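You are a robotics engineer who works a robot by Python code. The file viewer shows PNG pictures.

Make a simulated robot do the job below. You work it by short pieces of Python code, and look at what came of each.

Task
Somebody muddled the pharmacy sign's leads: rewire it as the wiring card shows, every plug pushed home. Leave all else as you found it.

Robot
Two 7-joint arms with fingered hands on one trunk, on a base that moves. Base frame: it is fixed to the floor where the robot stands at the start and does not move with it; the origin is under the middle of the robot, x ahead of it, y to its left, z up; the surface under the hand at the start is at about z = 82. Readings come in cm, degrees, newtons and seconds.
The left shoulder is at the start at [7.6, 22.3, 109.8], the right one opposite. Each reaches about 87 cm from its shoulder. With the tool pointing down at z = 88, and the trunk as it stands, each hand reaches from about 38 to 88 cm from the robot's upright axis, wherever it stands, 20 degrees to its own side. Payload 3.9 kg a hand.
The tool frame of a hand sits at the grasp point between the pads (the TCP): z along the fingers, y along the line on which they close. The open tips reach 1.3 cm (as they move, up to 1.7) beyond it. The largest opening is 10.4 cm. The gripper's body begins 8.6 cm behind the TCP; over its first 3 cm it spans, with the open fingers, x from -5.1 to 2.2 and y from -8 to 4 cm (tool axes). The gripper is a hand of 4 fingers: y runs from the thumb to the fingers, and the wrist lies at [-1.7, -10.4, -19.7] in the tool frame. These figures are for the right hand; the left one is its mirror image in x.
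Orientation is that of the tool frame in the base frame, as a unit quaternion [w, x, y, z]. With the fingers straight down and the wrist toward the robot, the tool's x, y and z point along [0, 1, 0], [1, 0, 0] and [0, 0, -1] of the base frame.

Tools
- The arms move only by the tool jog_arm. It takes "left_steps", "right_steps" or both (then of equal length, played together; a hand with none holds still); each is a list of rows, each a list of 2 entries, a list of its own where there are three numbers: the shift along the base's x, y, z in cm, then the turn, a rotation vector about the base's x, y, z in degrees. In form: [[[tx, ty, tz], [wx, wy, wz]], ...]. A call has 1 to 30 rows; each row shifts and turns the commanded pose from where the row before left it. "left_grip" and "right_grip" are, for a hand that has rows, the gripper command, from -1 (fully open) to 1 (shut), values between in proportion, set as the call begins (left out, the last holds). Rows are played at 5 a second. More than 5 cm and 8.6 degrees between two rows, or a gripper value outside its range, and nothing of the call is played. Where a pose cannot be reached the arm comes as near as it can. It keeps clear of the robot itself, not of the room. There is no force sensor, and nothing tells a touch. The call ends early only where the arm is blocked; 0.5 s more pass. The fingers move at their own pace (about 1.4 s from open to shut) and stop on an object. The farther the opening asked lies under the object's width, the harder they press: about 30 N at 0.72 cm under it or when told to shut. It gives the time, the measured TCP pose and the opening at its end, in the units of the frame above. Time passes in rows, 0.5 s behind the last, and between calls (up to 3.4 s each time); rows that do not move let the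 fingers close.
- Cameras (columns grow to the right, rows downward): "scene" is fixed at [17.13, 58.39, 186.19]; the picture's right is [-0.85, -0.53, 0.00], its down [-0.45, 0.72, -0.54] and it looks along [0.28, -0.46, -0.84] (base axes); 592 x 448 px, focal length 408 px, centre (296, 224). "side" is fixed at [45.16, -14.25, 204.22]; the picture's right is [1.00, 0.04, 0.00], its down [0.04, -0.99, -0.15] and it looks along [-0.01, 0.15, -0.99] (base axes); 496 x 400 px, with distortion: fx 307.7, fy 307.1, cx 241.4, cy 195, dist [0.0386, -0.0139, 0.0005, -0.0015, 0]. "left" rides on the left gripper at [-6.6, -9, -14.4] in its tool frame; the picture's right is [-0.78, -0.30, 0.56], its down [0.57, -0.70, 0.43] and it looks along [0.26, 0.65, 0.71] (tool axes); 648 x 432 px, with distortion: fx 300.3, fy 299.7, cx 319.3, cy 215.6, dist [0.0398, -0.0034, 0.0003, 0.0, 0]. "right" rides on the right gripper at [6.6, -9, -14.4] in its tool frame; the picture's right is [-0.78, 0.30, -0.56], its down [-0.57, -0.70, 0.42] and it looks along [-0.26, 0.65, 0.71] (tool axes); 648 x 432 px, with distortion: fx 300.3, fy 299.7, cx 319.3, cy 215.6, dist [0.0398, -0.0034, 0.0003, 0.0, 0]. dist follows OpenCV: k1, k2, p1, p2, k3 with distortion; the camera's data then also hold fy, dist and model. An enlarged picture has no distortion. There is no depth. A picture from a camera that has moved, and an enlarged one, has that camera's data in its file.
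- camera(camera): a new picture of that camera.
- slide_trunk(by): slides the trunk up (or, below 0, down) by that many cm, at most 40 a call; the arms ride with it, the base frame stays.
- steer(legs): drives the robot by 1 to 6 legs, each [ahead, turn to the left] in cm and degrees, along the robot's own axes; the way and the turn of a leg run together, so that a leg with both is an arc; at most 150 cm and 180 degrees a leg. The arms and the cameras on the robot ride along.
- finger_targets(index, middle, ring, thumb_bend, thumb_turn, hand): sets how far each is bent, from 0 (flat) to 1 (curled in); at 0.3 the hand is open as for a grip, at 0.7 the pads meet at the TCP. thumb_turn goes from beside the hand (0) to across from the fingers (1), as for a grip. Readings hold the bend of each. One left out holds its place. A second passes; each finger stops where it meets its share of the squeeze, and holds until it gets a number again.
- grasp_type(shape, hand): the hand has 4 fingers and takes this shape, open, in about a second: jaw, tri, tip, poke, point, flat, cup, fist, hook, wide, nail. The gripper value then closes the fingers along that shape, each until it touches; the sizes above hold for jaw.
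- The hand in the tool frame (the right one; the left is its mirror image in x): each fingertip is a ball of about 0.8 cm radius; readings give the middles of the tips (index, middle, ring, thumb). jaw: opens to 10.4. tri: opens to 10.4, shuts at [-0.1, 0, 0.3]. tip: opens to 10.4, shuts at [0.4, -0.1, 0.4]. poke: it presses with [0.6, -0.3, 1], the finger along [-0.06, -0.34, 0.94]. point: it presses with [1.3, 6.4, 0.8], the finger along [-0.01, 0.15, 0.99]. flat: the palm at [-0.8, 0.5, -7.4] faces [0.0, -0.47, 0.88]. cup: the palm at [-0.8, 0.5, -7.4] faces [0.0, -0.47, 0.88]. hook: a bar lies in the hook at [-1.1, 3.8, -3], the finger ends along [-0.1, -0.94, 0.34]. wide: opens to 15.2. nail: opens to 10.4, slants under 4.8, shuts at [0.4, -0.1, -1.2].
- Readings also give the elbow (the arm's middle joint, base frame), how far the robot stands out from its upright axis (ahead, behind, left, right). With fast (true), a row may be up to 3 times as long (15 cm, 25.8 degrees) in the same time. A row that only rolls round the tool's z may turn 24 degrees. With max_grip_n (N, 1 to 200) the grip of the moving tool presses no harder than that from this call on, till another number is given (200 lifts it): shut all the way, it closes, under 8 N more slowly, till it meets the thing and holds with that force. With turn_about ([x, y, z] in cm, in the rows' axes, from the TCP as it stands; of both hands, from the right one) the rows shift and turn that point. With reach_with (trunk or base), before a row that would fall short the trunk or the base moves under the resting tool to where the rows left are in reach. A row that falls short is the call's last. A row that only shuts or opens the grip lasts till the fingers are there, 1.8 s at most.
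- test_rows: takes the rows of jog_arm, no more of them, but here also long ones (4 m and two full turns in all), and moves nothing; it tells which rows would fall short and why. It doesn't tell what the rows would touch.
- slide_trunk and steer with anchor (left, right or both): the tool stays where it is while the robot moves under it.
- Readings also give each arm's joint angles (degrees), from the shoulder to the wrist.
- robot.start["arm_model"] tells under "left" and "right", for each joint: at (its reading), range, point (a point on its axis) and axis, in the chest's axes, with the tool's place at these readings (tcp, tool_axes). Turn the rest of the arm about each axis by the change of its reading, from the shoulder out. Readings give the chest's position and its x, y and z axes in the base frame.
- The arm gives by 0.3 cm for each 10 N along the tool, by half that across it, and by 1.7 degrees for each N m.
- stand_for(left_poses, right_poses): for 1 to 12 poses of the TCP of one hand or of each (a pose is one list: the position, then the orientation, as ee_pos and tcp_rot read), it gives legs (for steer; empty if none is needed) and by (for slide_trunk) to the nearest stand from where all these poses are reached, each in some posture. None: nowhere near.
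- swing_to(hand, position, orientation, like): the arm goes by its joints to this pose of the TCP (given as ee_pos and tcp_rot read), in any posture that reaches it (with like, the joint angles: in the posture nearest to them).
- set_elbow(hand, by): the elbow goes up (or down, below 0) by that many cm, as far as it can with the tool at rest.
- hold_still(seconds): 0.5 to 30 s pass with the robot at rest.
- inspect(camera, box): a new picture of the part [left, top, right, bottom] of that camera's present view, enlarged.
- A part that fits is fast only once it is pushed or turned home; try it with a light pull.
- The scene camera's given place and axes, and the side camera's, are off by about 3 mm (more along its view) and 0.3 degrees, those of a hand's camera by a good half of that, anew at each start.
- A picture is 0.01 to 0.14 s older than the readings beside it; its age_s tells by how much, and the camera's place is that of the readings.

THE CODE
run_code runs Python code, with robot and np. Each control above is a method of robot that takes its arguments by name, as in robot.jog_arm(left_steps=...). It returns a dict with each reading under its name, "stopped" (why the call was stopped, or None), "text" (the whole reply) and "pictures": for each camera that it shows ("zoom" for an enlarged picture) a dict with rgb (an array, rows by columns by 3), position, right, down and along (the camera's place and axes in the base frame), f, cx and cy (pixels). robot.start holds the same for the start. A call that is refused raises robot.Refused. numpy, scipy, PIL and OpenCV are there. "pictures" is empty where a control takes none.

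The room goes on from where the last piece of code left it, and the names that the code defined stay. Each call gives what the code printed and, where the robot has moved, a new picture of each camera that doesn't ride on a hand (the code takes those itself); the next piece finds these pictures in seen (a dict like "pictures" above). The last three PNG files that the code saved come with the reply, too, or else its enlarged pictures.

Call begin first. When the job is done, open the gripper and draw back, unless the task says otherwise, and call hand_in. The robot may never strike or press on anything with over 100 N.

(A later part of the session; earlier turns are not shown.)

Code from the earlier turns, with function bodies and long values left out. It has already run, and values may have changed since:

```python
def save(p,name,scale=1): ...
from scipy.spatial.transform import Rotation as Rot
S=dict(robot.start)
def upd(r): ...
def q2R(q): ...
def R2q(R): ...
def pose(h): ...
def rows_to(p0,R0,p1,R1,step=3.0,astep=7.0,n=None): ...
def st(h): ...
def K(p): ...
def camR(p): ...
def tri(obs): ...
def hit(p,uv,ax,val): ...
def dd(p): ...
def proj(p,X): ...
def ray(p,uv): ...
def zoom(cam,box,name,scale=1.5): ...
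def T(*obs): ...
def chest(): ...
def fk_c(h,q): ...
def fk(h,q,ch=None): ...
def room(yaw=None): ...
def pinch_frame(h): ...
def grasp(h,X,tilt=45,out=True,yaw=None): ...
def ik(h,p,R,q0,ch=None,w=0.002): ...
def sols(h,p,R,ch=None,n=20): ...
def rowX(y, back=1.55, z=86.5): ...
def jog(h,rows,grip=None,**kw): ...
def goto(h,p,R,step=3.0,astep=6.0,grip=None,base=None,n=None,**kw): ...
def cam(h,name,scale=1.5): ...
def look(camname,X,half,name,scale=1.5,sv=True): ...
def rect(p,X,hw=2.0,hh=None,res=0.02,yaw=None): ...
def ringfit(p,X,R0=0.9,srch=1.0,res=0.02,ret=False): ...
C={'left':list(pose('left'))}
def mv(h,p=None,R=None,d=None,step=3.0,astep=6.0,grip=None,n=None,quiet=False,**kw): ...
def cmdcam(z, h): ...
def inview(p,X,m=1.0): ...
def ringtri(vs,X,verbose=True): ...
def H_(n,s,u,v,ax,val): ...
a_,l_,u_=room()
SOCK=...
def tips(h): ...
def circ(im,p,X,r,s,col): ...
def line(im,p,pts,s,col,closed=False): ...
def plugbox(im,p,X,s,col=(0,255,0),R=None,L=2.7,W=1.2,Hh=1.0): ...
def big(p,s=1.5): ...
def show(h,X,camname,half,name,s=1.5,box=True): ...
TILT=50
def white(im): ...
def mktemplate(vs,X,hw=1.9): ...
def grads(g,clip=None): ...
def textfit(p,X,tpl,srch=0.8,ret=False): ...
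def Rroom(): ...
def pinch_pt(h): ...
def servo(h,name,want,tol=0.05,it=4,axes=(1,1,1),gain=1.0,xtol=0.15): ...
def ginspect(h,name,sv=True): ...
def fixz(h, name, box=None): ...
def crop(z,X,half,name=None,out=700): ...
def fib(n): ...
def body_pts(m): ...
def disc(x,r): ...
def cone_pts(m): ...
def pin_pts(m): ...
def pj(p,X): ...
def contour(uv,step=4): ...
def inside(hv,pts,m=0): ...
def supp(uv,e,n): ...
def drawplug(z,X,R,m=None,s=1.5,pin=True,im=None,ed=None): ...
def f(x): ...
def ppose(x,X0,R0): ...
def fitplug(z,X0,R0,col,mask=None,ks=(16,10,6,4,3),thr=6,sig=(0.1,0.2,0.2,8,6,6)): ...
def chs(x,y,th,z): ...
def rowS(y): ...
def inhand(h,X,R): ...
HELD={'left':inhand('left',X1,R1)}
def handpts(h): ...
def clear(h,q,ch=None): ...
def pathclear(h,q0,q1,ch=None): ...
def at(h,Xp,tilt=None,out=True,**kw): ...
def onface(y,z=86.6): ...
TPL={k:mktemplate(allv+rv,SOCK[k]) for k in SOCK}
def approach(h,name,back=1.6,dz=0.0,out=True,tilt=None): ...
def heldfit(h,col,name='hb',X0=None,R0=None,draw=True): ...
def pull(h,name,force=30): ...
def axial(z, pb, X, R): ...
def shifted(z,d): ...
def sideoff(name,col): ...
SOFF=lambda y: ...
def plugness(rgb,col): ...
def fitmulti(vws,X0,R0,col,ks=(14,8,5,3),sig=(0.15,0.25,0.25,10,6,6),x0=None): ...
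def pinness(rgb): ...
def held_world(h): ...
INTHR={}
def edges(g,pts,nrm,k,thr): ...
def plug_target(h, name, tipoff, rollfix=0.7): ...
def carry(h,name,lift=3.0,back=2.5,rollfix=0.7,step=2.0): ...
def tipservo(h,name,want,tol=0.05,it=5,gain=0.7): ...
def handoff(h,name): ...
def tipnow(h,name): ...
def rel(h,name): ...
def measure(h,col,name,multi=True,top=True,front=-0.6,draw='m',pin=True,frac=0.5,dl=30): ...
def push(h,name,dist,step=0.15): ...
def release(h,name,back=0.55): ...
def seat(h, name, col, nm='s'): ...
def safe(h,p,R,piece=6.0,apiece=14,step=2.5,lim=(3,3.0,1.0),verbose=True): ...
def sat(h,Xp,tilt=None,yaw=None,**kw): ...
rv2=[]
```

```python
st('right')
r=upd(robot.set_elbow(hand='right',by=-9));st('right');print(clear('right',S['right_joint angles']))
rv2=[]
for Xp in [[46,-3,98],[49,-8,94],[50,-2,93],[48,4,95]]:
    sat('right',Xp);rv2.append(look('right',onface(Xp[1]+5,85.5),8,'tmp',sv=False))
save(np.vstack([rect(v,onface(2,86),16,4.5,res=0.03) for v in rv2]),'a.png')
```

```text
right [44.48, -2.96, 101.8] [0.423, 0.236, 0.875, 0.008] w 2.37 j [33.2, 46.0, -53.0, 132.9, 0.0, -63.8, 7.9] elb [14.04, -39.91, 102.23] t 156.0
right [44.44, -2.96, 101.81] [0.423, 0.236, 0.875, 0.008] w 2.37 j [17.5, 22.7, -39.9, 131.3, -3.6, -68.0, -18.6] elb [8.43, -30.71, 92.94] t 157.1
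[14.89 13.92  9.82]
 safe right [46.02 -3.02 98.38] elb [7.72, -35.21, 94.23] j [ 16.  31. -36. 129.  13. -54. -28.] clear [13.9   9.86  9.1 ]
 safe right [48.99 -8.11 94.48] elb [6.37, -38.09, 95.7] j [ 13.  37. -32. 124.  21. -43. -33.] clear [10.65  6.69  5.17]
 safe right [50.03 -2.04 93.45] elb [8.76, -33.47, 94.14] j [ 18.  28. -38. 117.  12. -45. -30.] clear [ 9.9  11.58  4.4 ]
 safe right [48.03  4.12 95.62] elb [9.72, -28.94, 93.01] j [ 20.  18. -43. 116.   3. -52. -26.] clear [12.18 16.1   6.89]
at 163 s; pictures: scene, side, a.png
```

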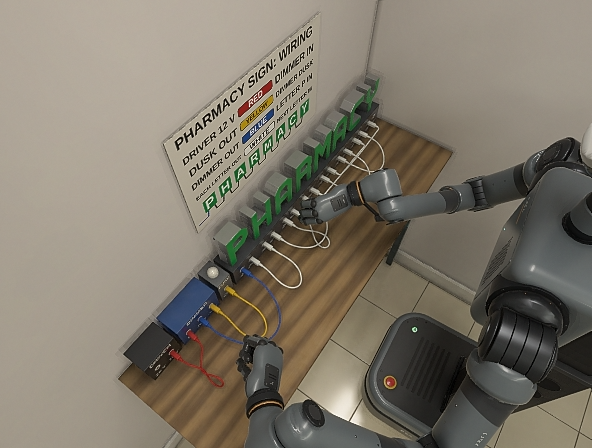

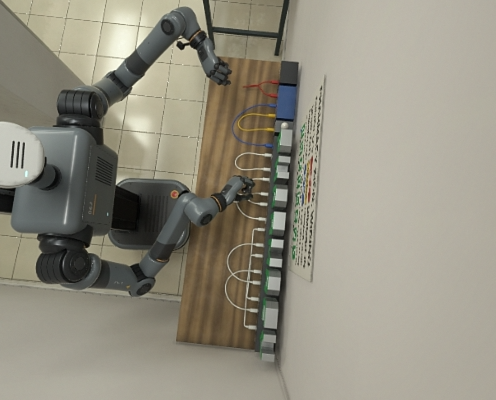

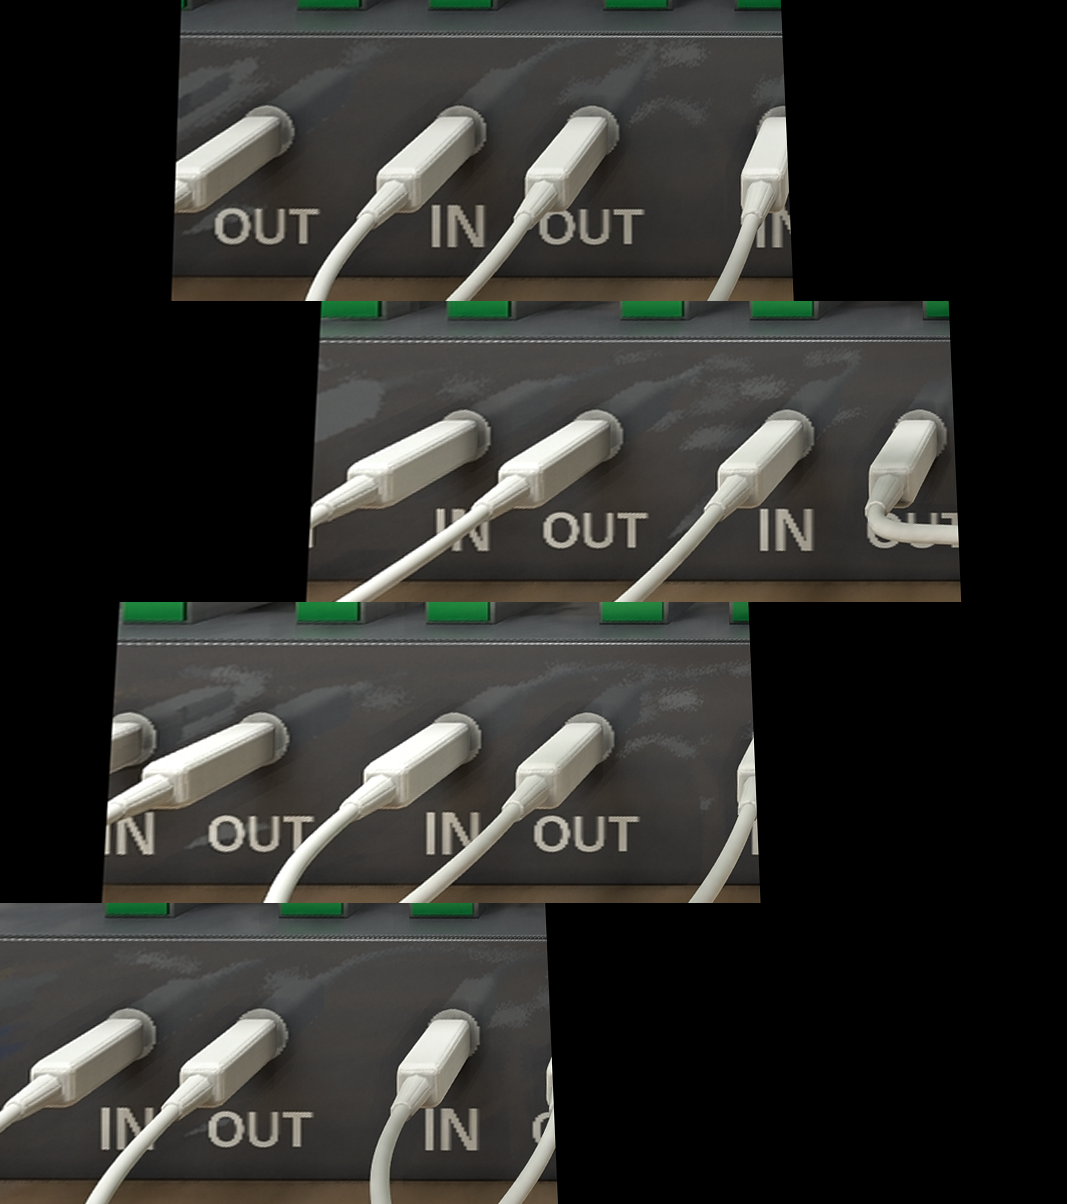

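```python
sat('right',[45,-8,99])
lv2=[]
for Xp in [[47,30,96],[49,22,94],[48,15,96],[50,9,93],[47,5,95]]:
    sat('left',Xp);lv2.append(look('left',onface(Xp[1]-6,85.5),9,'tmp',sv=False))
names=[]
for k,Ln in enumerate(['P','H','A1','R','M','A2','C','Y']):
    for j,io in enumerate(['IN','OUT']):
        nm=Ln+io;names.append(nm);s=-9.8*k-4.0*j
        SOCK[nm]=onface(23.85,86.62)+l_*s;TPL[nm]=TPL['d'+io]
for tag,vs in[('L',lv2),('R',rv2)]:
    for v in vs:
        o=[]
        for nm in names:
            if inview(v,SOCK[nm]-u_*2.8,1.6):
                Xc,sc=textfit(v,SOCK[nm],TPL[nm]);e=Rroom().T@(Xc-SOCK[nm])
                if sc>0.45:o.append('%s %.2f %.2f (%.2f)'%(nm,e[1],e[2],sc))
        print(tag,' | '.join(o))
save(np.vstack([rect(v,onface(6,86),22,4.5,res=0.04) for v in lv2]),'a.png')
```

```text
safe right [44.96 -8.15 99.48] elb [4.7, -38.47, 95.35] j [ 10.  37. -29. 135.  22. -53. -32.] clear [14.56  6.22  9.74]
 safe left [46.95 29.97 96.63] elb [-0.08, 37.17, 94.18] j [  0.  29.  16. 122.  74. -69. -87.] clear [14.77 74.84  9.68]
 safe left [48.88 21.89 94.55] elb [1.35, 34.26, 92.31] j [  2.  24.   3. 123.  61. -62. -81.] clear [12.48 71.06  7.01]
 safe left [48.12 14.93 96.65] elb [2.38, 31.84, 91.63] j [  4.  20.  -6. 128.  47. -62. -71.] clear [13.1  64.09  8.11]
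 safe left [49.87  8.8  93.55] elb [3.81, 28.34, 90.9] j [  7.  14. -15. 121.  37. -57. -69.] clear [10.78 58.24  5.28]
 safe left [46.85  5.01 95.76] elb [2.83, 28.03, 90.88] j [  6.  14. -22. 127.  28. -58. -61.] clear [13.68 54.18  8.39]
L PIN -0.07 0.11 (0.81) | POUT -0.04 0.11 (0.74) | HIN -0.04 0.09 (0.86)
L POUT -0.20 0.04 (0.86) | HIN -0.17 0.04 (0.84) | HOUT -0.13 0.04 (0.62)
L HIN -0.11 -0.06 (0.79) | HOUT -0.07 -0.07 (0.85) | A1IN -0.05 -0.08 (0.84) | A1OUT -0.02 -0.09 (0.59)
L A1IN -0.34 0.09 (0.81) | A1OUT -0.33 0.08 (0.65) | RIN -0.37 0.06 (0.81)
L A1IN -0.16 -0.16 (0.81) | A1OUT -0.13 -0.17 (0.85) | RIN -0.13 -0.18 (0.84) | ROUT -0.11 -0.19 (0.63)
R HOUT -0.08 -0.09 (0.87) | A1IN -0.05 -0.10 (0.81) | A1OUT -0.01 -0.11 (0.80)
R A1IN -0.19 -0.18 (0.47) | A1OUT -0.13 -0.18 (0.87) | RIN -0.10 -0.18 (0.83)
R HOUT 0.10 -0.25 (0.85) | A1IN 0.11 -0.26 (0.75) | A1OUT 0.14 -0.26 (0.88)
R HIN 0.07 -0.08 (0.67) | HOUT 0.12 -0.09 (0.87) | A1IN 0.15 -0.11 (0.81)
at 175 s; pictures: scene, side, a.png
```

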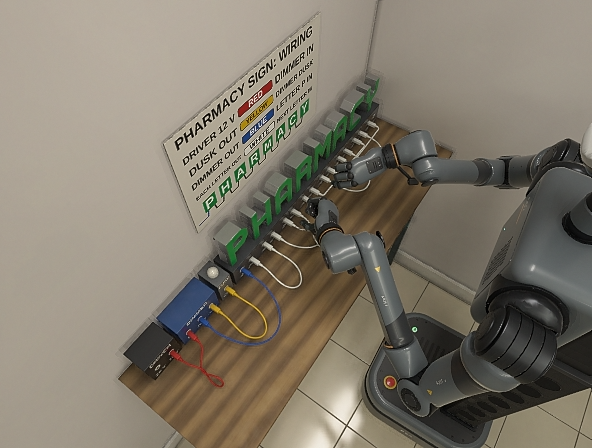

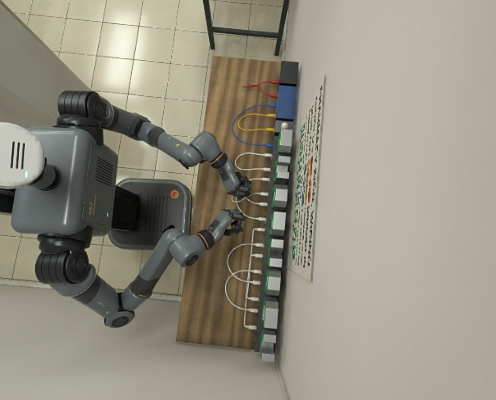

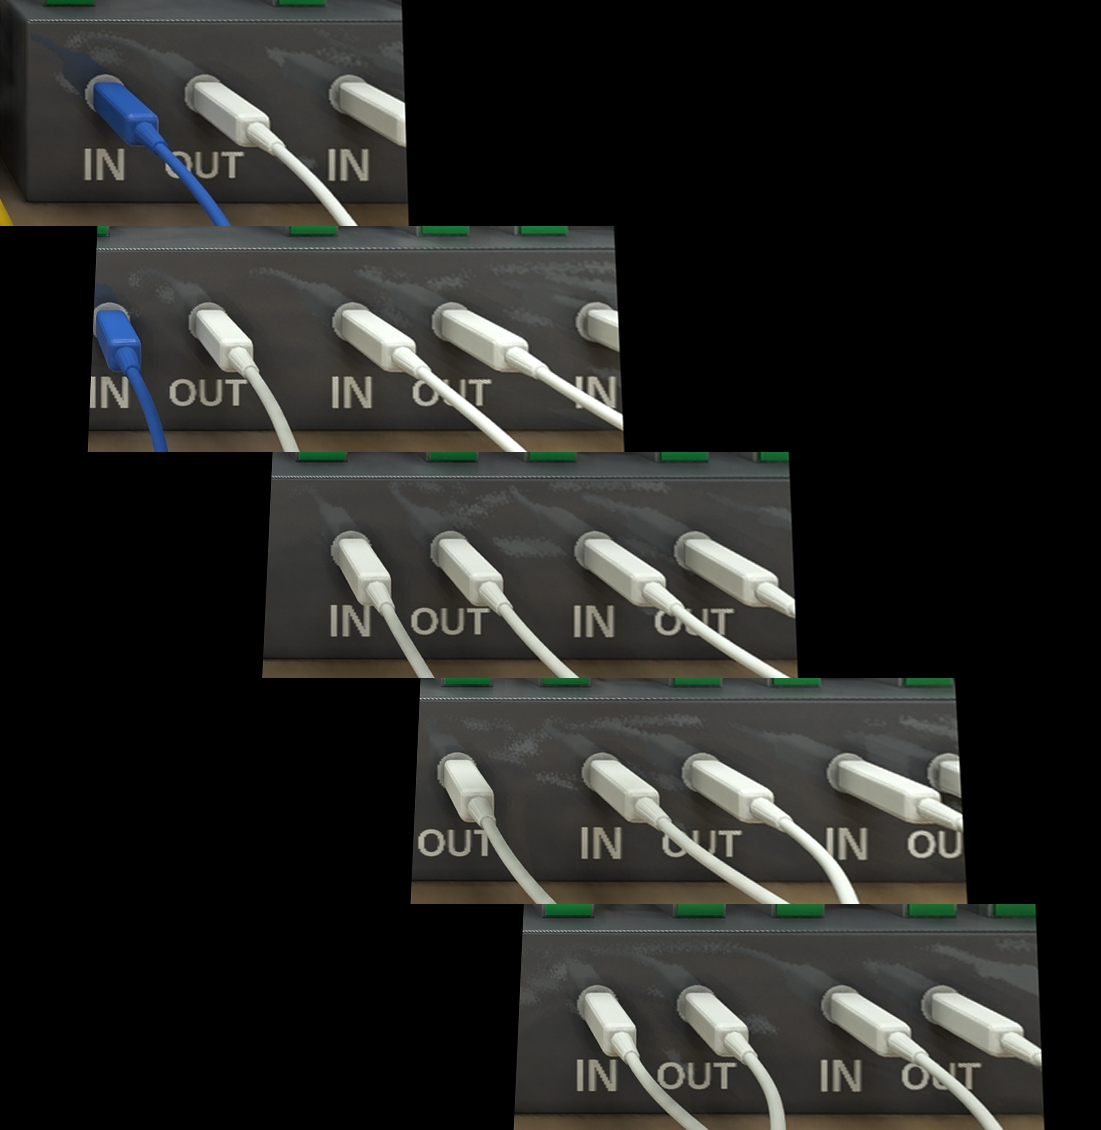

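```python
for nm in names: SOCK[nm]=SOCK[nm]-a_*0.15-l_*0.07-u_*0.1
res={}
for tag,vs in[('L',lv2),('R',rv2)]:
    for v in vs:
        g=plugness(v['rgb'],'white');o=[]
        for nm in names[1:]:
            if inview(v,SOCK[nm]-u_*2.8,1.6) and inview(v,SOCK[nm]-a_*3,0.9):
                Xc,sc=textfit(v,SOCK[nm],TPL[nm])
                if sc<0.6: continue
                c,rad,n=ringfit(v,Xc,0.8,0.15)
                X1,R1,x,es,score=fitmulti([(v,g,lambda z,pb,X,R:np.ones(len(pb),bool),5,1.0)],Xc,Rroom(),'white',ks=(5,3,3),sig=(0.01,0.3,0.3,5,.01,.01))
                o.append('%s t(%.2f %.2f) plug(%.2f %.2f) ring(%.2f %.2f)'%(nm,*(Rroom().T@(Xc-SOCK[nm]))[1:],x[1],x[2],*(Rroom().T@(c-Xc))[1:]))
        print(tag,' | '.join(o))
sat('left',[44,20,98]);sat('right',[38,-6,100])
```

```text
L POUT t(0.13 0.30) plug(-0.05 -0.02) ring(-0.01 -0.00)
L POUT t(-0.07 0.22) plug(-0.02 -0.02) ring(-0.25 -0.28) | HIN t(-0.01 0.23) plug(-0.03 -0.03) ring(0.00 -0.01) | HOUT t(0.05 0.22) plug(-0.05 -0.02) ring(-0.00 -0.00)
L HIN t(0.01 0.13) plug(0.00 -0.01) ring(-0.16 -0.29) | HOUT t(0.07 0.12) plug(-0.02 -0.01) ring(-0.29 -0.29) | A1IN t(0.12 0.11) plug(-0.03 -0.01) ring(-0.00 0.00)
L A1IN t(-0.20 0.27) plug(-0.01 -0.01) ring(-0.33 -0.27) | A1OUT t(-0.15 0.26) plug(-0.06 -0.01) ring(-0.02 0.01) | RIN t(-0.15 0.25) plug(-0.06 -0.02) ring(0.00 0.01)
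L A1IN t(-0.05 0.03) plug(0.00 -0.01) ring(-0.16 -0.28) | A1OUT t(0.01 0.02) plug(-0.03 -0.01) ring(-0.29 -0.27) | RIN t(0.04 0.01) plug(-0.02 -0.01) ring(0.00 0.01)
R A1IN t(-0.07 0.10) plug(0.01 0.01) ring(0.33 -0.29) | A1OUT t(-0.01 0.10) plug(0.00 -0.00) ring(-0.02 0.00)
R A1OUT t(-0.17 0.01) plug(0.01 -0.02) ring(-0.03 -0.01) | RIN t(-0.10 0.01) plug(0.02 -0.01) ring(-0.00 -0.00)
R HOUT t(0.03 -0.06) plug(0.01 0.00) ring(-0.01 0.01) | A1IN t(0.08 -0.07) plug(0.02 0.00) ring(-0.02 0.01) | A1OUT t(0.14 -0.07) plug(-0.00 0.00) ring(-0.03 0.01)
R HIN t(0.03 0.11) plug(0.02 -0.01) ring(-0.02 -0.00) | HOUT t(0.10 0.10) plug(-0.01 -0.00) ring(-0.01 -0.00) | A1IN t(0.17 0.08) plug(0.01 -0.01) ring(0.20 -0.28)
 safe left [43.89 20.11 98.48] elb [-1.35, 35.74, 92.98] j [ -3.  28.   3. 136.  58. -64. -72.] clear [17.48 69.02 12.62]
STOPPED stopped in row 1 (right hand): the arm was blocked; the commanded pose is now the measured one
, 30.1]
robot x, y, heading: [-9.47, -0.28, 0.0]
stands out: [55.3, 23.5, 42.9, 52.8]
chest position: [-9.91, 0.08, 118.6]
chest axes: [[1.0, 0.001, -0.0002], [-0.001, 1.0, -0.0009], [0.0002, 0.0009, 1.0]]
stopped in row 1 (right hand): the arm was blocked; the commanded pose is now the measured one
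Traceback (most recent call last):
  File "code62", line 15, in <module>
    sat('left',[44,20,98]);sat('right',[38,-6,100])
                           ~~~^^^^^^^^^^^^^^^^^^^^^
  File "code59", line 14, in sat
    p,R=grasp(h,Xp,tilt or TILT,True,yaw);safe(h,p,R,**kw)
                                          ~~~~^^^^^^^^^^^^
  File "code59", line 11, in safe
    if r.get('stopped') or np.linalg.norm(pose(h)[0]-pi)>0.9: print(r['text'][-300:]);raise RuntimeError('stopped')
                                                                                      ^^^^^^^^^^^^^^^^^^^^^^^^^^^^^
RuntimeError: stopped
at 180 s; pictures: scene, side
```

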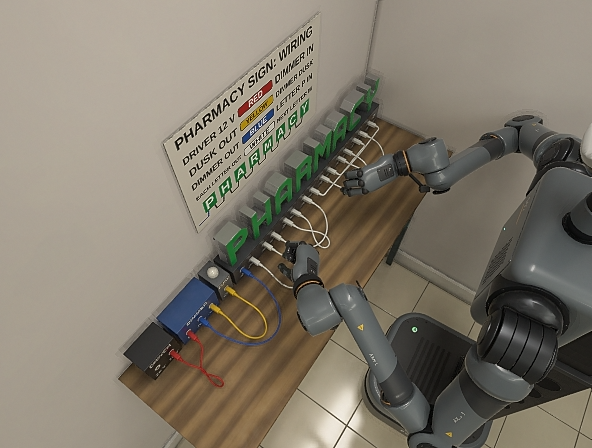

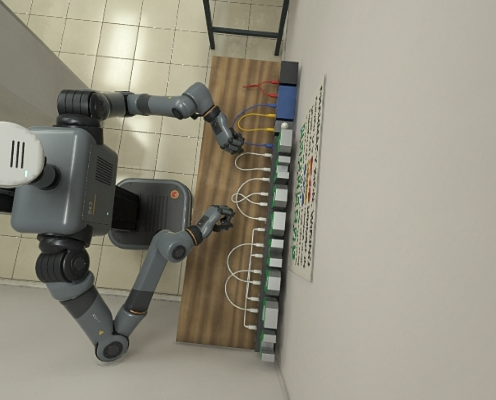

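```python
def sideoff(name,col):
    X=SOCK[name];z=look('side',X-a_*1.4,1,'t',sv=False);g=plugness(z['rgb'],col);best=None
    for dy in(0,0.3,0.6,0.9):
        r=fitmulti([(z,g,lambda z,pb,X,R:axial(z,pb,X,R)<-0.3,4,0.3)],X+l_*dy,Rroom(),col,sig=(3,3,0.001,0.01,0.01,0.01))
        if best is None or r[4]>best[4]: best=r
    return X-best[0],round(best[4]),len(best[3][0])
SO={}
for nm in names[1:-1]:
    SO[nm]=sideoff(nm,'white');print(nm,SOCK[nm],SO[nm])
z=look('scene',SOCK['A2IN']-a_*6,13,'a',1.8)
z=look('side',SOCK['A2IN']-a_*6,20,'b',1.8)
```

```text
POUT [55.47 19.8  86.52] (array([-0.2 , -0.32, -0.  ]), 182, 185)
HIN [55.13 14.01 86.52] (array([-0.23, -0.33, -0.  ]), 181, 183)
HOUT [54.89 10.01 86.52] (array([-0.24, -0.33, -0.  ]), 161, 163)
A1IN [54.55  4.22 86.52] (array([-0.23, -0.34, -0.  ]), 178, 181)
A1OUT [54.31  0.23 86.52] (array([-0.25, -0.38,  0.  ]), 139, 141)
RIN [53.97 -5.56 86.52] (array([-0.23, -0.36,  0.  ]), 186, 188)
ROUT [53.73 -9.55 86.52] (array([-0.23, -0.36,  0.  ]), 186, 189)
MIN [ 53.39 -15.34  86.52] (array([-0.23, -0.35,  0.  ]), 189, 192)
MOUT [ 53.15 -19.33  86.52] (array([-0.27, -0.34,  0.  ]), 182, 185)
A2IN [ 52.8  -25.12  86.52] (array([-0.23, -0.37,  0.  ]), 190, 194)
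A2OUT [ 52.57 -29.12  86.52] (array([-0.25, -0.38,  0.  ]), 192, 197)
CIN [ 52.22 -34.91  86.52] (array([-0.26, -0.38, -0.  ]), 193, 197)
COUT [ 51.99 -38.9   86.52] (array([-0.26, -0.39, -0.  ]), 195, 200)
YIN [ 51.64 -44.69  86.52] (array([-0.26, -0.39,  0.  ]), 195, 200)
at 180 s; pictures: a.png, b.png
```

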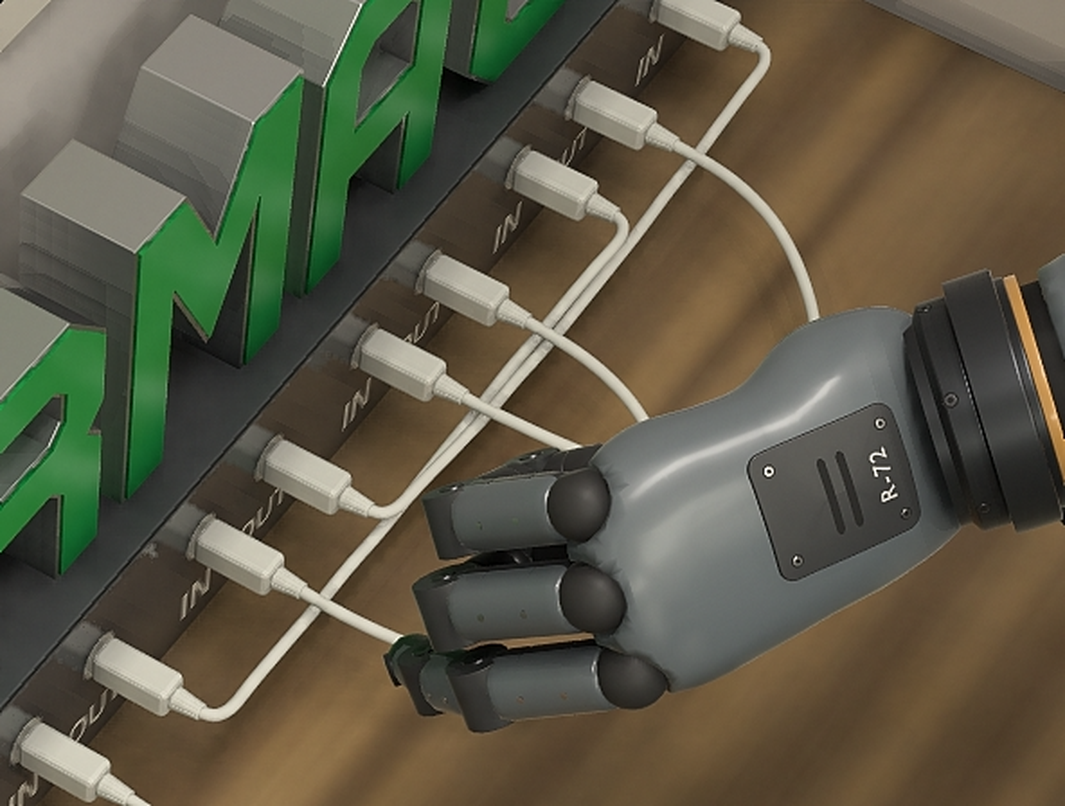

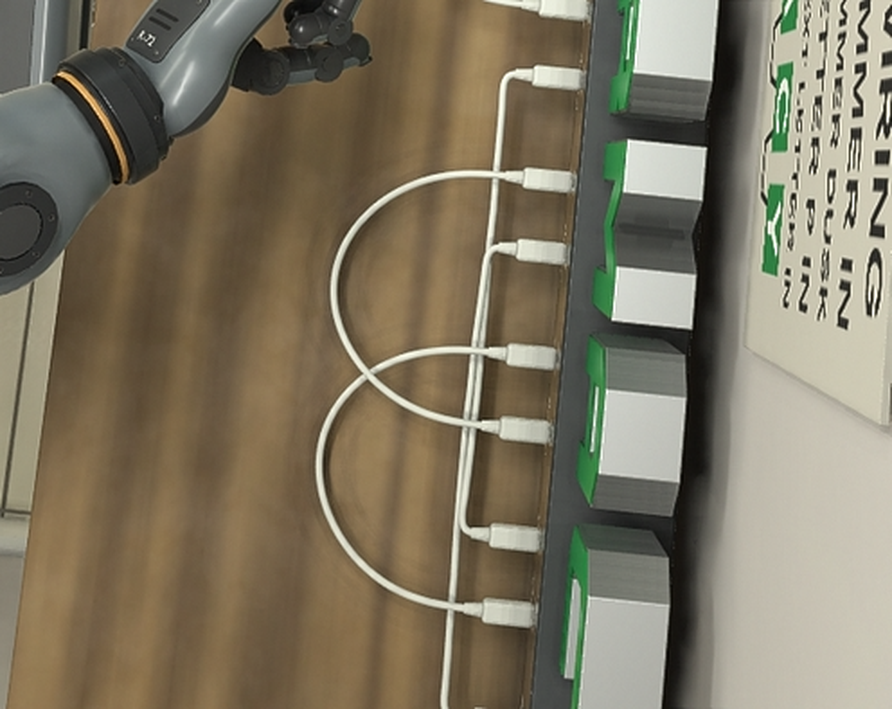

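```python
st('right');print(clear('right',S['right_joint angles']))
r=upd(robot.set_elbow(hand='right',by=-12));st('right');print(clear('right',S['right_joint angles']),S['stands out']);print(r['text'][-250:])
C['right']=list(pose('right'))
```

```text
right [41.47, -7.02, 100.03] [0.418, 0.146, 0.895, 0.05] w 2.37 j [17.8, 59.0, -42.1, 140.8, 10.7, -45.0, -4.2] elb [6.76, -45.34, 104.02] t 179.8
[18.15 -0.61 13.33]
right [41.46, -6.99, 100.02] [0.416, 0.146, 0.896, 0.052] w 2.37 j [3.4, 25.5, -27.9, 140.8, 16.7, -61.1, -40.5] elb [1.6, -33.17, 92.25] t 181.2
[18.18 11.08 13.37] [55.2, 23.5, 42.9, 40.7]
.25]
trunk travel left (down, up): [-63.9, 30.1]
robot x, y, heading: [-9.47, -0.28, -0.1]
stands out: [55.2, 23.5, 42.9, 40.7]
chest position: [-9.94, 0.05, 118.55]
chest axes: [[1.0, 0.0006, 0.0001], [-0.0006, 1.0, -0.0006], [-0.0001, 0.0006, 1.0]]
at 181 s; pictures: scene, side
```

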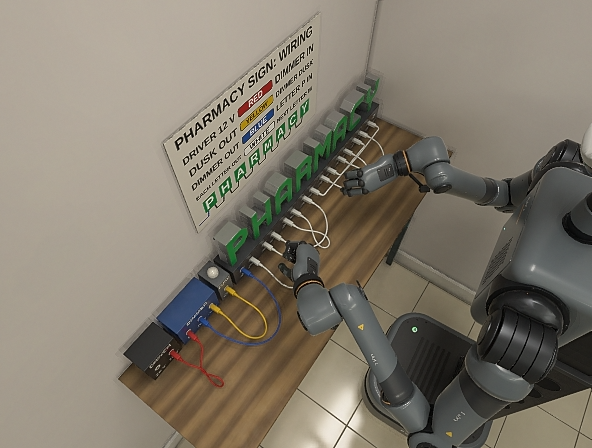

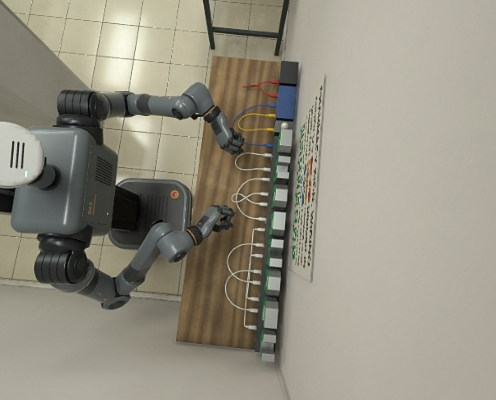

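```python
for nm in names: SOCK[nm]=SOCK[nm]+u_*0.08+(l_*0.0)
def SOFF(y):
    if y>28: return np.array([-0.01,-0.36,0])
    return np.array([-0.24,-0.345+0.0008*y+0.08*(y+14.25)/117.7*1.0,0])
r=upd(robot.steer(legs=[[-8,0]]));print(S['robot x, y, heading'],S['stands out'])
C['left']=list(pose('left'));C['right']=list(pose('right'))
def safe(h,p,R,piece=6.0,apiece=14,step=2.5,lim=(3,4.0,1.0),verbose=True):
    p0,R0=C[h];w=Rot.from_matrix(R@R0.T).as_rotvec();d=np.array(p)-p0
    if h=='right': piece=min(piece,2.0);apiece=min(apiece,5);step=min(step,1.0)
    n=max(1,int(np.ceil(np.linalg.norm(d)/piece)),int(np.ceil(np.degrees(np.linalg.norm(w))/apiece)))
    for i in range(1,n+1):
        if h=='right' and clear(h,S[h+'_joint angles'])[1]<9:
            upd(robot.set_elbow(hand=h,by=-3));print('  elbow down',S[h+'_elbow'])
        pi=p0+d*i/n;Ri=Rot.from_rotvec(w*i/n).as_matrix()@R0
        q,e=ik(h,pi,Ri,S[h+'_joint angles'],w=0.01);cl=clear(h,q)
        if e>0.5 or (cl<np.array(lim)).any() or (h=='right' and q[3]>130 and q[3]>S[h+'_joint angles'][3]):
            print('  HALT before piece',i,'of',n,'e',round(e,2),'clear',cl,q.round());raise RuntimeError('unsafe')
        r=mv(h,pi,Ri,step=step,quiet=True)
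        if r.get('stopped') or np.linalg.norm(pose(h)[0]-pi)>0.9: print(r['text'][-300:]);raise RuntimeError('stopped')
    if verbose: print(' safe',h,pose(h)[0],'elb',S[h+'_elbow'],'j',np.round(S[h+'_joint angles']),'clear',clear(h,S[h+'_joint angles']))
sat('right',[46,-5.5,96])
sat('right',SOCK['RIN']-a_*1.9+u_*2.4)
sat('left',[43,22,96])
```

```text
[-18.25, -0.03, 0.1] [55.3, 23.5, 42.9, 40.8]
 safe right [45.94 -5.68 96.63] elb [1.77, -31.31, 93.84] j [ 20.  22. -27. 114.  24. -51. -45.] clear [13.68 13.4   8.62]
 safe right [52.06 -5.6  89.49] elb [4.45, -30.08, 94.71] j [ 25.  20. -29.  95.  29. -37. -51.] clear [ 7.69 14.89  2.19]
 safe left [42.83 21.82 96.4 ] elb [-4.42, 36.32, 93.96] j [  7.  29.   2. 120.  62. -60. -78.] clear [18.46 70.84 12.77]
at 194 s; pictures: scene, side
```

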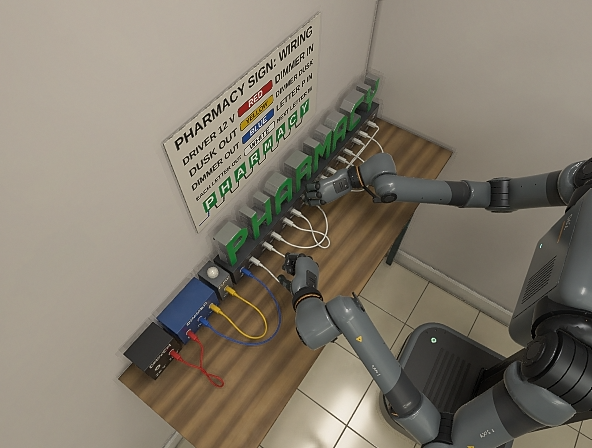

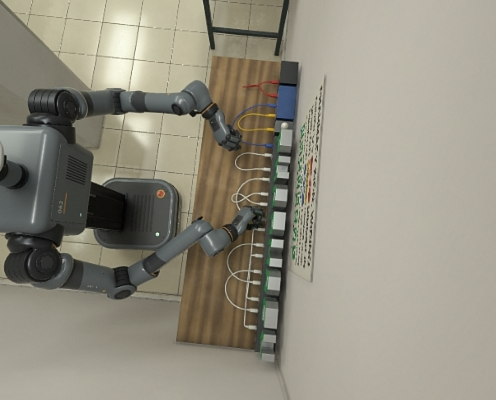

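```python
def approach(h,name,back=1.6,dz=0.0):
    X=SOCK[name]
    sat(h,X-a_*(back+0.3)+u_*2.3,step=1.5)
    r,sc,Xc=rel(h,name);print('  hover',r,sc)
    mv(h,d=Rroom()@(np.array([-back,0,dz+0.15])-r),step=0.7,quiet=True)
    return servo(h,name,[-back,0,dz],tol=0.1,gain=0.7)
approach('right','RIN')
show('right',SOCK['RIN'],'right',4,'a');show('right',SOCK['RIN'],'side',5,'b');st('right')
```

```text
safe right [52.1  -5.49 89.3 ] elb [4.45, -30.08, 94.71] j [ 25.  20. -29.  94.  29. -37. -51.] clear [ 7.67 14.95  2.17]
  hover [-1.88 -0.13  2.25] 2.36
  servo RIN rel [-1.62  0.07  0.36] score 1.66
  servo RIN rel [-1.76  0.12  0.03] score 1.54
  servo RIN rel [-1.63  0.09 -0.08] score 1.58
right [52.35, -5.52, 86.97] [0.42, 0.147, 0.894, 0.049] w 2.37 j [24.8, 19.6, -30.2, 90.9, 29.2, -33.7, -52.2] elb [4.52, -29.27, 94.7] t 197.4
at 197 s; pictures: scene, side, a.png, b.png
```

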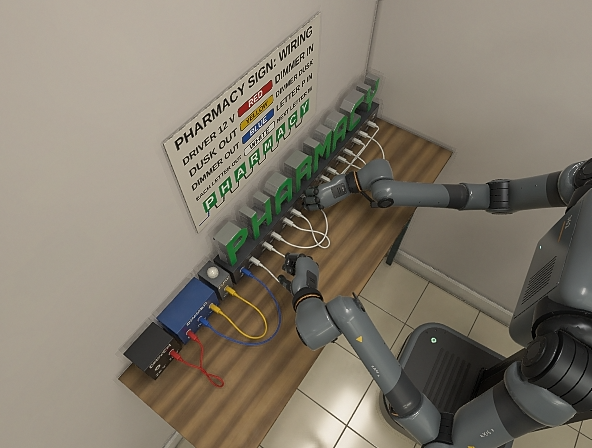

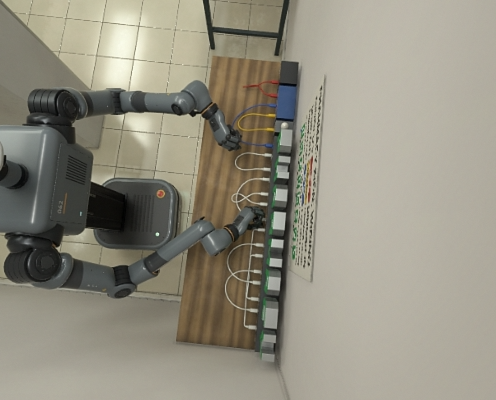

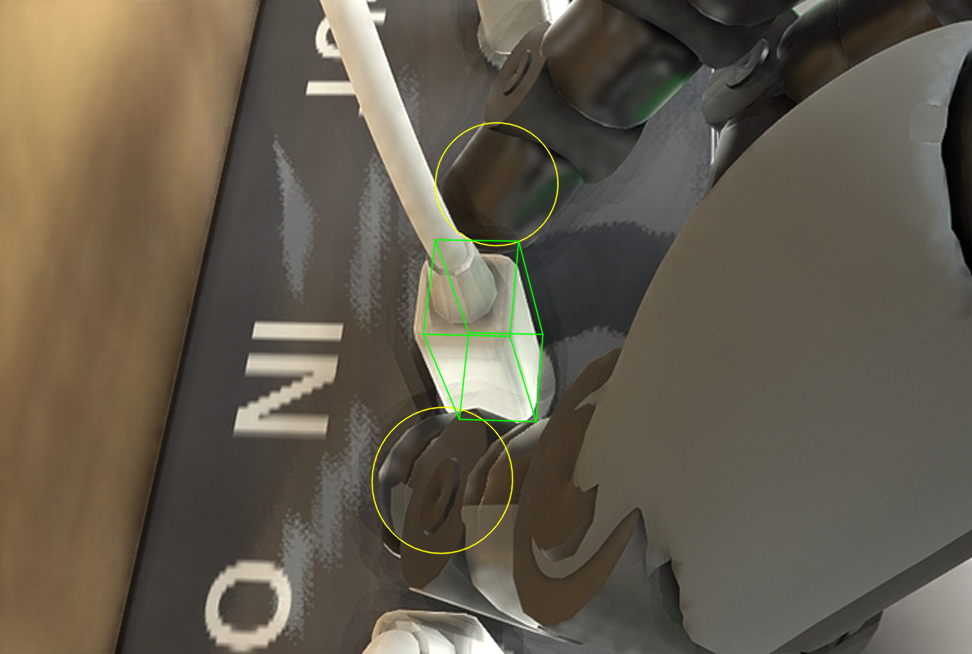

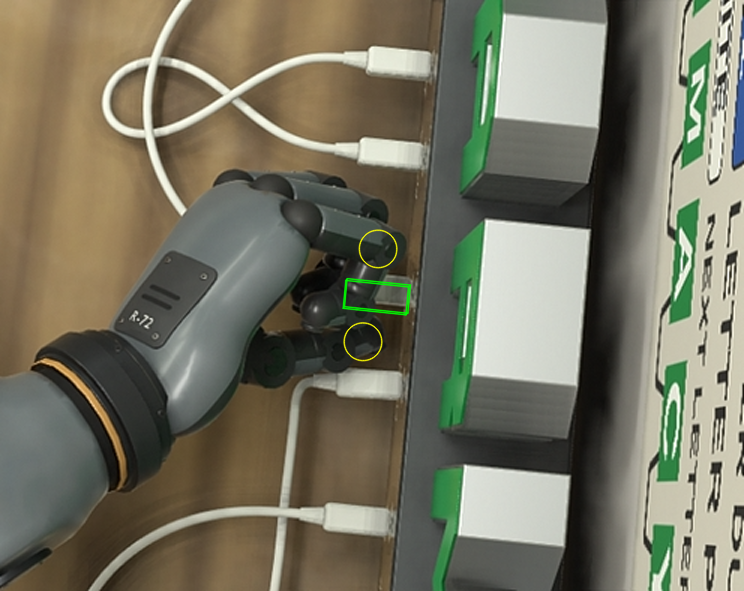

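```python
pull('right','RIN')
measure('right','white','RIN',pin=False,front=-0.5)
```

```text
closed 0.53 [0.64, 0.78, 0.43] [-0.58, -0.98, 0.01] (array([-1.58, -0.14, -0.16]), 1.52)
 mv right at [49.92 -5.31 87.11] err [-0.06  0.04  0.07] ang [ 0.02 -0.06 -0.06] elb [2.13, -29.58, 93.18] j [ 20.  19. -29.  97.  26. -36. -52.] w 0.38
  out (array([-4.07, -0.1 ,  0.2 ]), 1.96) 0.38
  measure right text 1.93 [-0.01 -0.12  0.21] shift [  0.14   0.01  -0.02 -13.09   0.24   2.71] n [132, 8] scores [134, 123, 119, 97, 83, 67] 
     roll/pitch/yaw [-13.08   0.54   2.66] tip-socket [-1.43  0.03  0.16] tip-pinch [ 2.63  0.13 -0.04]
at 202 s; pictures: scene, side, m.png
```

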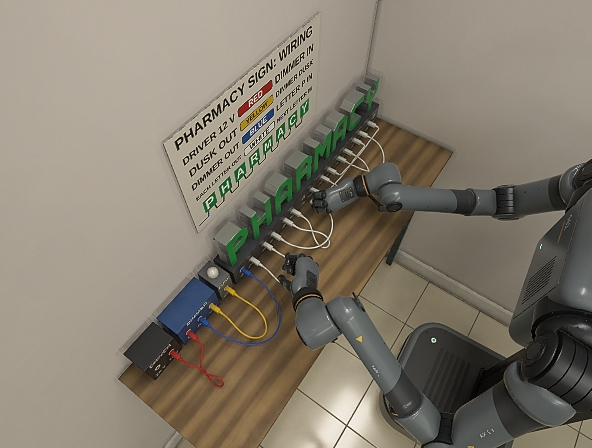

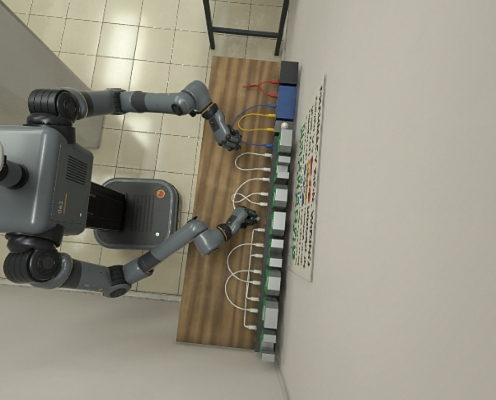

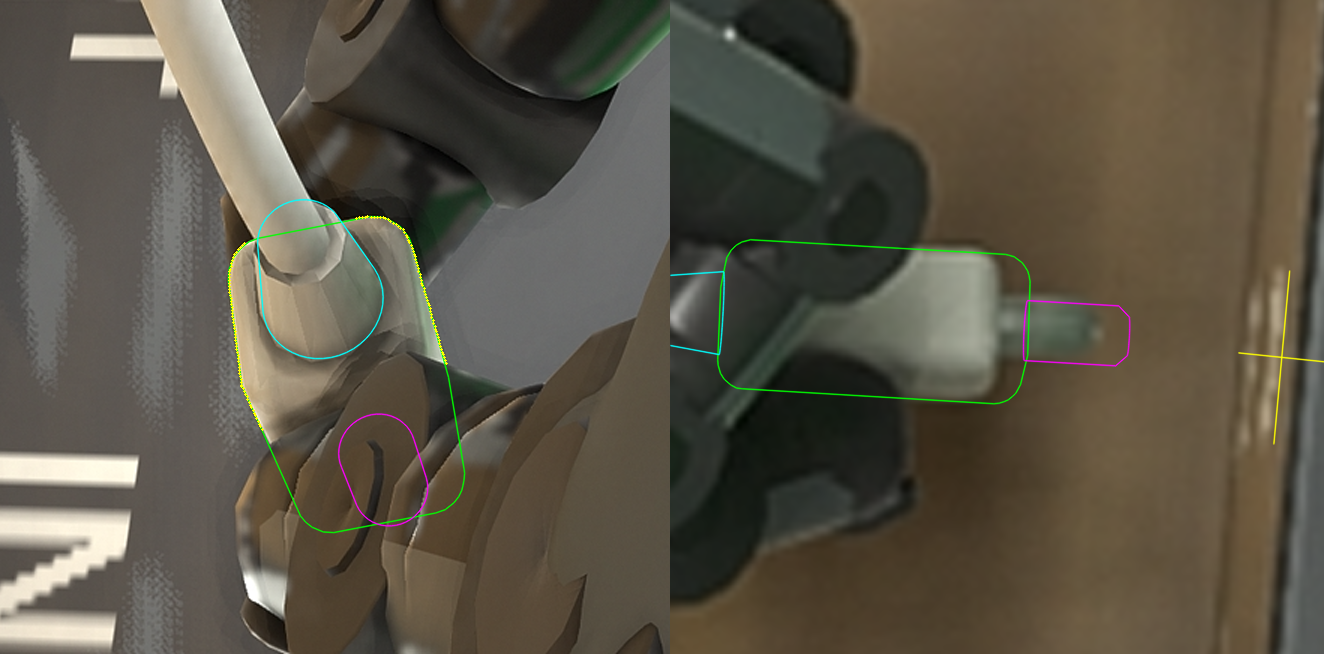

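```python
ims=[]
for nm in ['A1OUT','MIN','dDUSK']:
    X=SOCK[nm];zs=shifted(look('side',X-a_*1.4,1,'t',sv=False),SOFF(X[1]));q=crop(zs,X-a_*1.5,2.8,out=450);i2=drawplug(q,X,Rroom(),s=1,pin=False)
    line(i2,q,[X-a_*0.4,X+a_*0.6],1,(255,255,0));line(i2,q,[X-l_*0.8,X+l_*0.8],1,(255,0,0));ims.append(i2)
save(np.hstack(ims),'a.png')
```

```text
at 202 s; pictures: a.png
```

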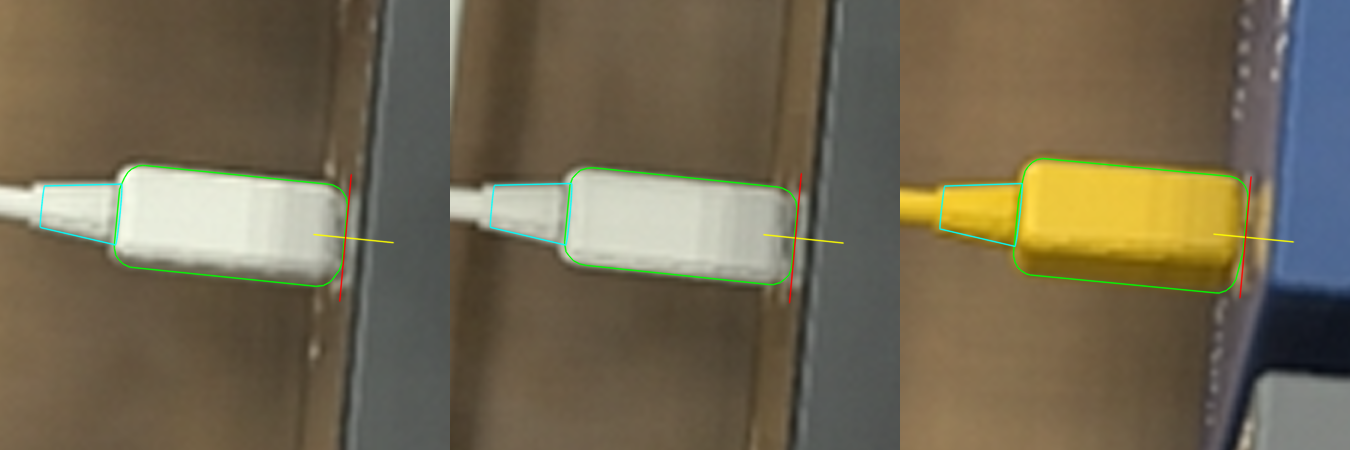

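```python
def SOFF(y):
    if y>28: return np.array([-0.01,-0.36,0])
    return np.array([-0.20,-0.345+0.0008*y+0.08*(y+14.25)/117.7,0])
import inspect as _i
_fm=fitmulti
STARTS=[(0,0,.15,0,0),(0,0,-.15,0,0),(0,.15,0,0,0),(0,-.15,0,0,0),(0,0,.1,-10,0),(0,0,-.1,10,0),(0,0,.1,10,0),(0,0,-.1,-10,0),(0.15,0,0,0,4),(-0.15,0,0,0,-4),(0.3,0,0,0,0),(-0.3,0,0,0,0)]
def measure(h,col,name,multi=True,top=True,front=-0.55,draw='m',pin=False,frac=0.5,dl=30):
    d,sc=handoff(h,name) if name else (np.zeros(3),0)
    if d is None: d=np.zeros(3);print('  NO LABEL')
    p,Rh=pose(h);p=p+d
    if HELD.get(h) is not None: X0=p+Rh@HELD[h][0];R0=Rh@HELD[h][1]
    else: X0=pinch_pt(h)+d+a_*1.55;R0=Rot.from_rotvec(a_*(-0.15 if h=='right' else 0.1)).as_matrix()@Rroom()
    z=shifted(look(h,pinch_pt(h)-R0[:,0]*0.6,1,'hb',sv=False),d)
    lim=pj(z,np.array([X0+R0@np.array([-1.25,0,0])]))[0][1]+dl
    g=plugness(z['rgb'],col);c=pj(z,np.array([X0+R0@np.array([-2.8,0,0])]))[0].astype(int)
    INTHR.clear();INTHR[id(g)]=frac*np.median(g[c[1]-35:c[1]+35,c[0]-35:c[0]+35])
    vws=[(z,g,lambda z,pb,X,R:pb[:,1]<lim,5,1.0)]
    if top:
        zs=shifted(look('side',X0,1,'t',sv=False),SOFF(X0[1]))
        def mb(z,pb,X,R):
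            u=pj(z,X+np.array([[0,0,0],[0,1,0.]])@R.T);dd_=u[1]-u[0];lat=((pb-u[0])@dd_)/(dd_@dd_)
            return (axial(z,pb,X,R)>front)&((abs(lat)>0.33)|(col!='white'))
        vws.append((zs,plugness(zs['rgb'],col),mb,4,0.4))
    starts=[np.zeros(6)]+([np.array([*s,0]) for s in STARTS] if multi else [])
    kw=dict(sig=(0.3,0.25,0.25,10,6,6))
    rs=[fitmulti(vws,X0,R0,col,x0=s0,**kw) for s0 in starts];best=max(rs,key=lambda r:r[4])
    if multi:
        rs+=[fitmulti(vws,X0,R0,col,x0=best[2]+np.array([dx,dy,0,0,0,0]),ks=(8,5,3),**kw) for dx,dy in[(.25,-.1),(-.25,.1),(0,0)]];best=max(rs,key=lambda r:r[4])
    X1,R1,x,es,score=best
    HELD[h]=(Rh.T@(X1-p),Rh.T@R1);INTHR.clear()
    ax=Rroom().T@R1[:,0];yl=Rroom().T@R1[:,1];Sx=SOCK[name] if name else X1
    ang=np.degrees([np.arcsin(yl[2]),-np.arcsin(ax[2]),np.arctan2(ax[1],ax[0])]);tip=Rroom().T@(X1+R1[:,0]*0.9-Sx)
    print('  measure',h,'text',sc,d,'shift',x,'n',[len(e) for e in es],'scores',sorted([round(r[4]) for r in rs])[::-1][:6],'\n     roll/pitch/yaw',ang,'tip-socket',tip,'tip-pinch',Rroom().T@(X1+R1[:,0]*0.9-pinch_pt(h)-d))
    if draw:
        im=drawplug(z,X1,R1,ed=es[0])
        if top:
            q=crop(zs,X1-a_*0.3,3.0,out=im.shape[0]);i2=drawplug(q,X1,R1,s=1)
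            line(i2,q,[Sx-a_*0.4,Sx+a_*0.6],1,(255,255,0));line(i2,q,[Sx-l_*0.8,Sx+l_*0.8],1,(255,255,0))
            im=np.hstack([im[:,150:820],i2])
        save(im,draw+'.png')
    return tip,ang
measure('right','white','RIN')
sat('right',[46,-6,88]);sat('right',[41,-10,87.5])
sat('left',[49,10,95]);approach('left','A1IN')
show('left',SOCK['A1IN'],'left',4,'a');z=look('side',SOCK['A1OUT']-a_*6,14,'b')
```

```text
measure right text 1.93 [-0.01 -0.12  0.21] shift [-0.22 -0.07  0.04 -1.82  0.71  2.87] n [118, 47] scores [161, 161, 160, 159, 157, 155] 
     roll/pitch/yaw [-14.84   1.38   5.5 ] tip-socket [-1.66  0.08  0.16] tip-pinch [ 2.41  0.18 -0.04]
 safe right [45.95 -6.01 88.51] elb [-1.02, -30.74, 92.55] j [ 14.  21. -29. 107.  23. -40. -50.] clear [13.66 13.62  4.93]
 safe right [40.91 -9.99 88.22] elb [-6.3, -34.86, 92.65] j [  4.  28. -27. 118.  25. -39. -50.] clear [18.45  9.46  4.55]
 safe left [48.77 10.08 95.41] elb [2.42, 29.89, 93.7] j [ 20.  19. -14. 108.  44. -55. -69.] clear [11.83 59.34  6.51]
 safe left [52.63  4.2  89.4 ] elb [4.59, 26.09, 93.86] j [ 25.  12. -19.  92.  41. -44. -73.] clear [ 7.65 53.8   2.15]
  hover [-1.92 -0.05  2.27] 1.13
  servo A1IN rel [-1.64 -0.03  0.05] score 0.28
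  LOW SCORE
at 214 s; pictures: scene, side, m.png, a.png, b.png
```

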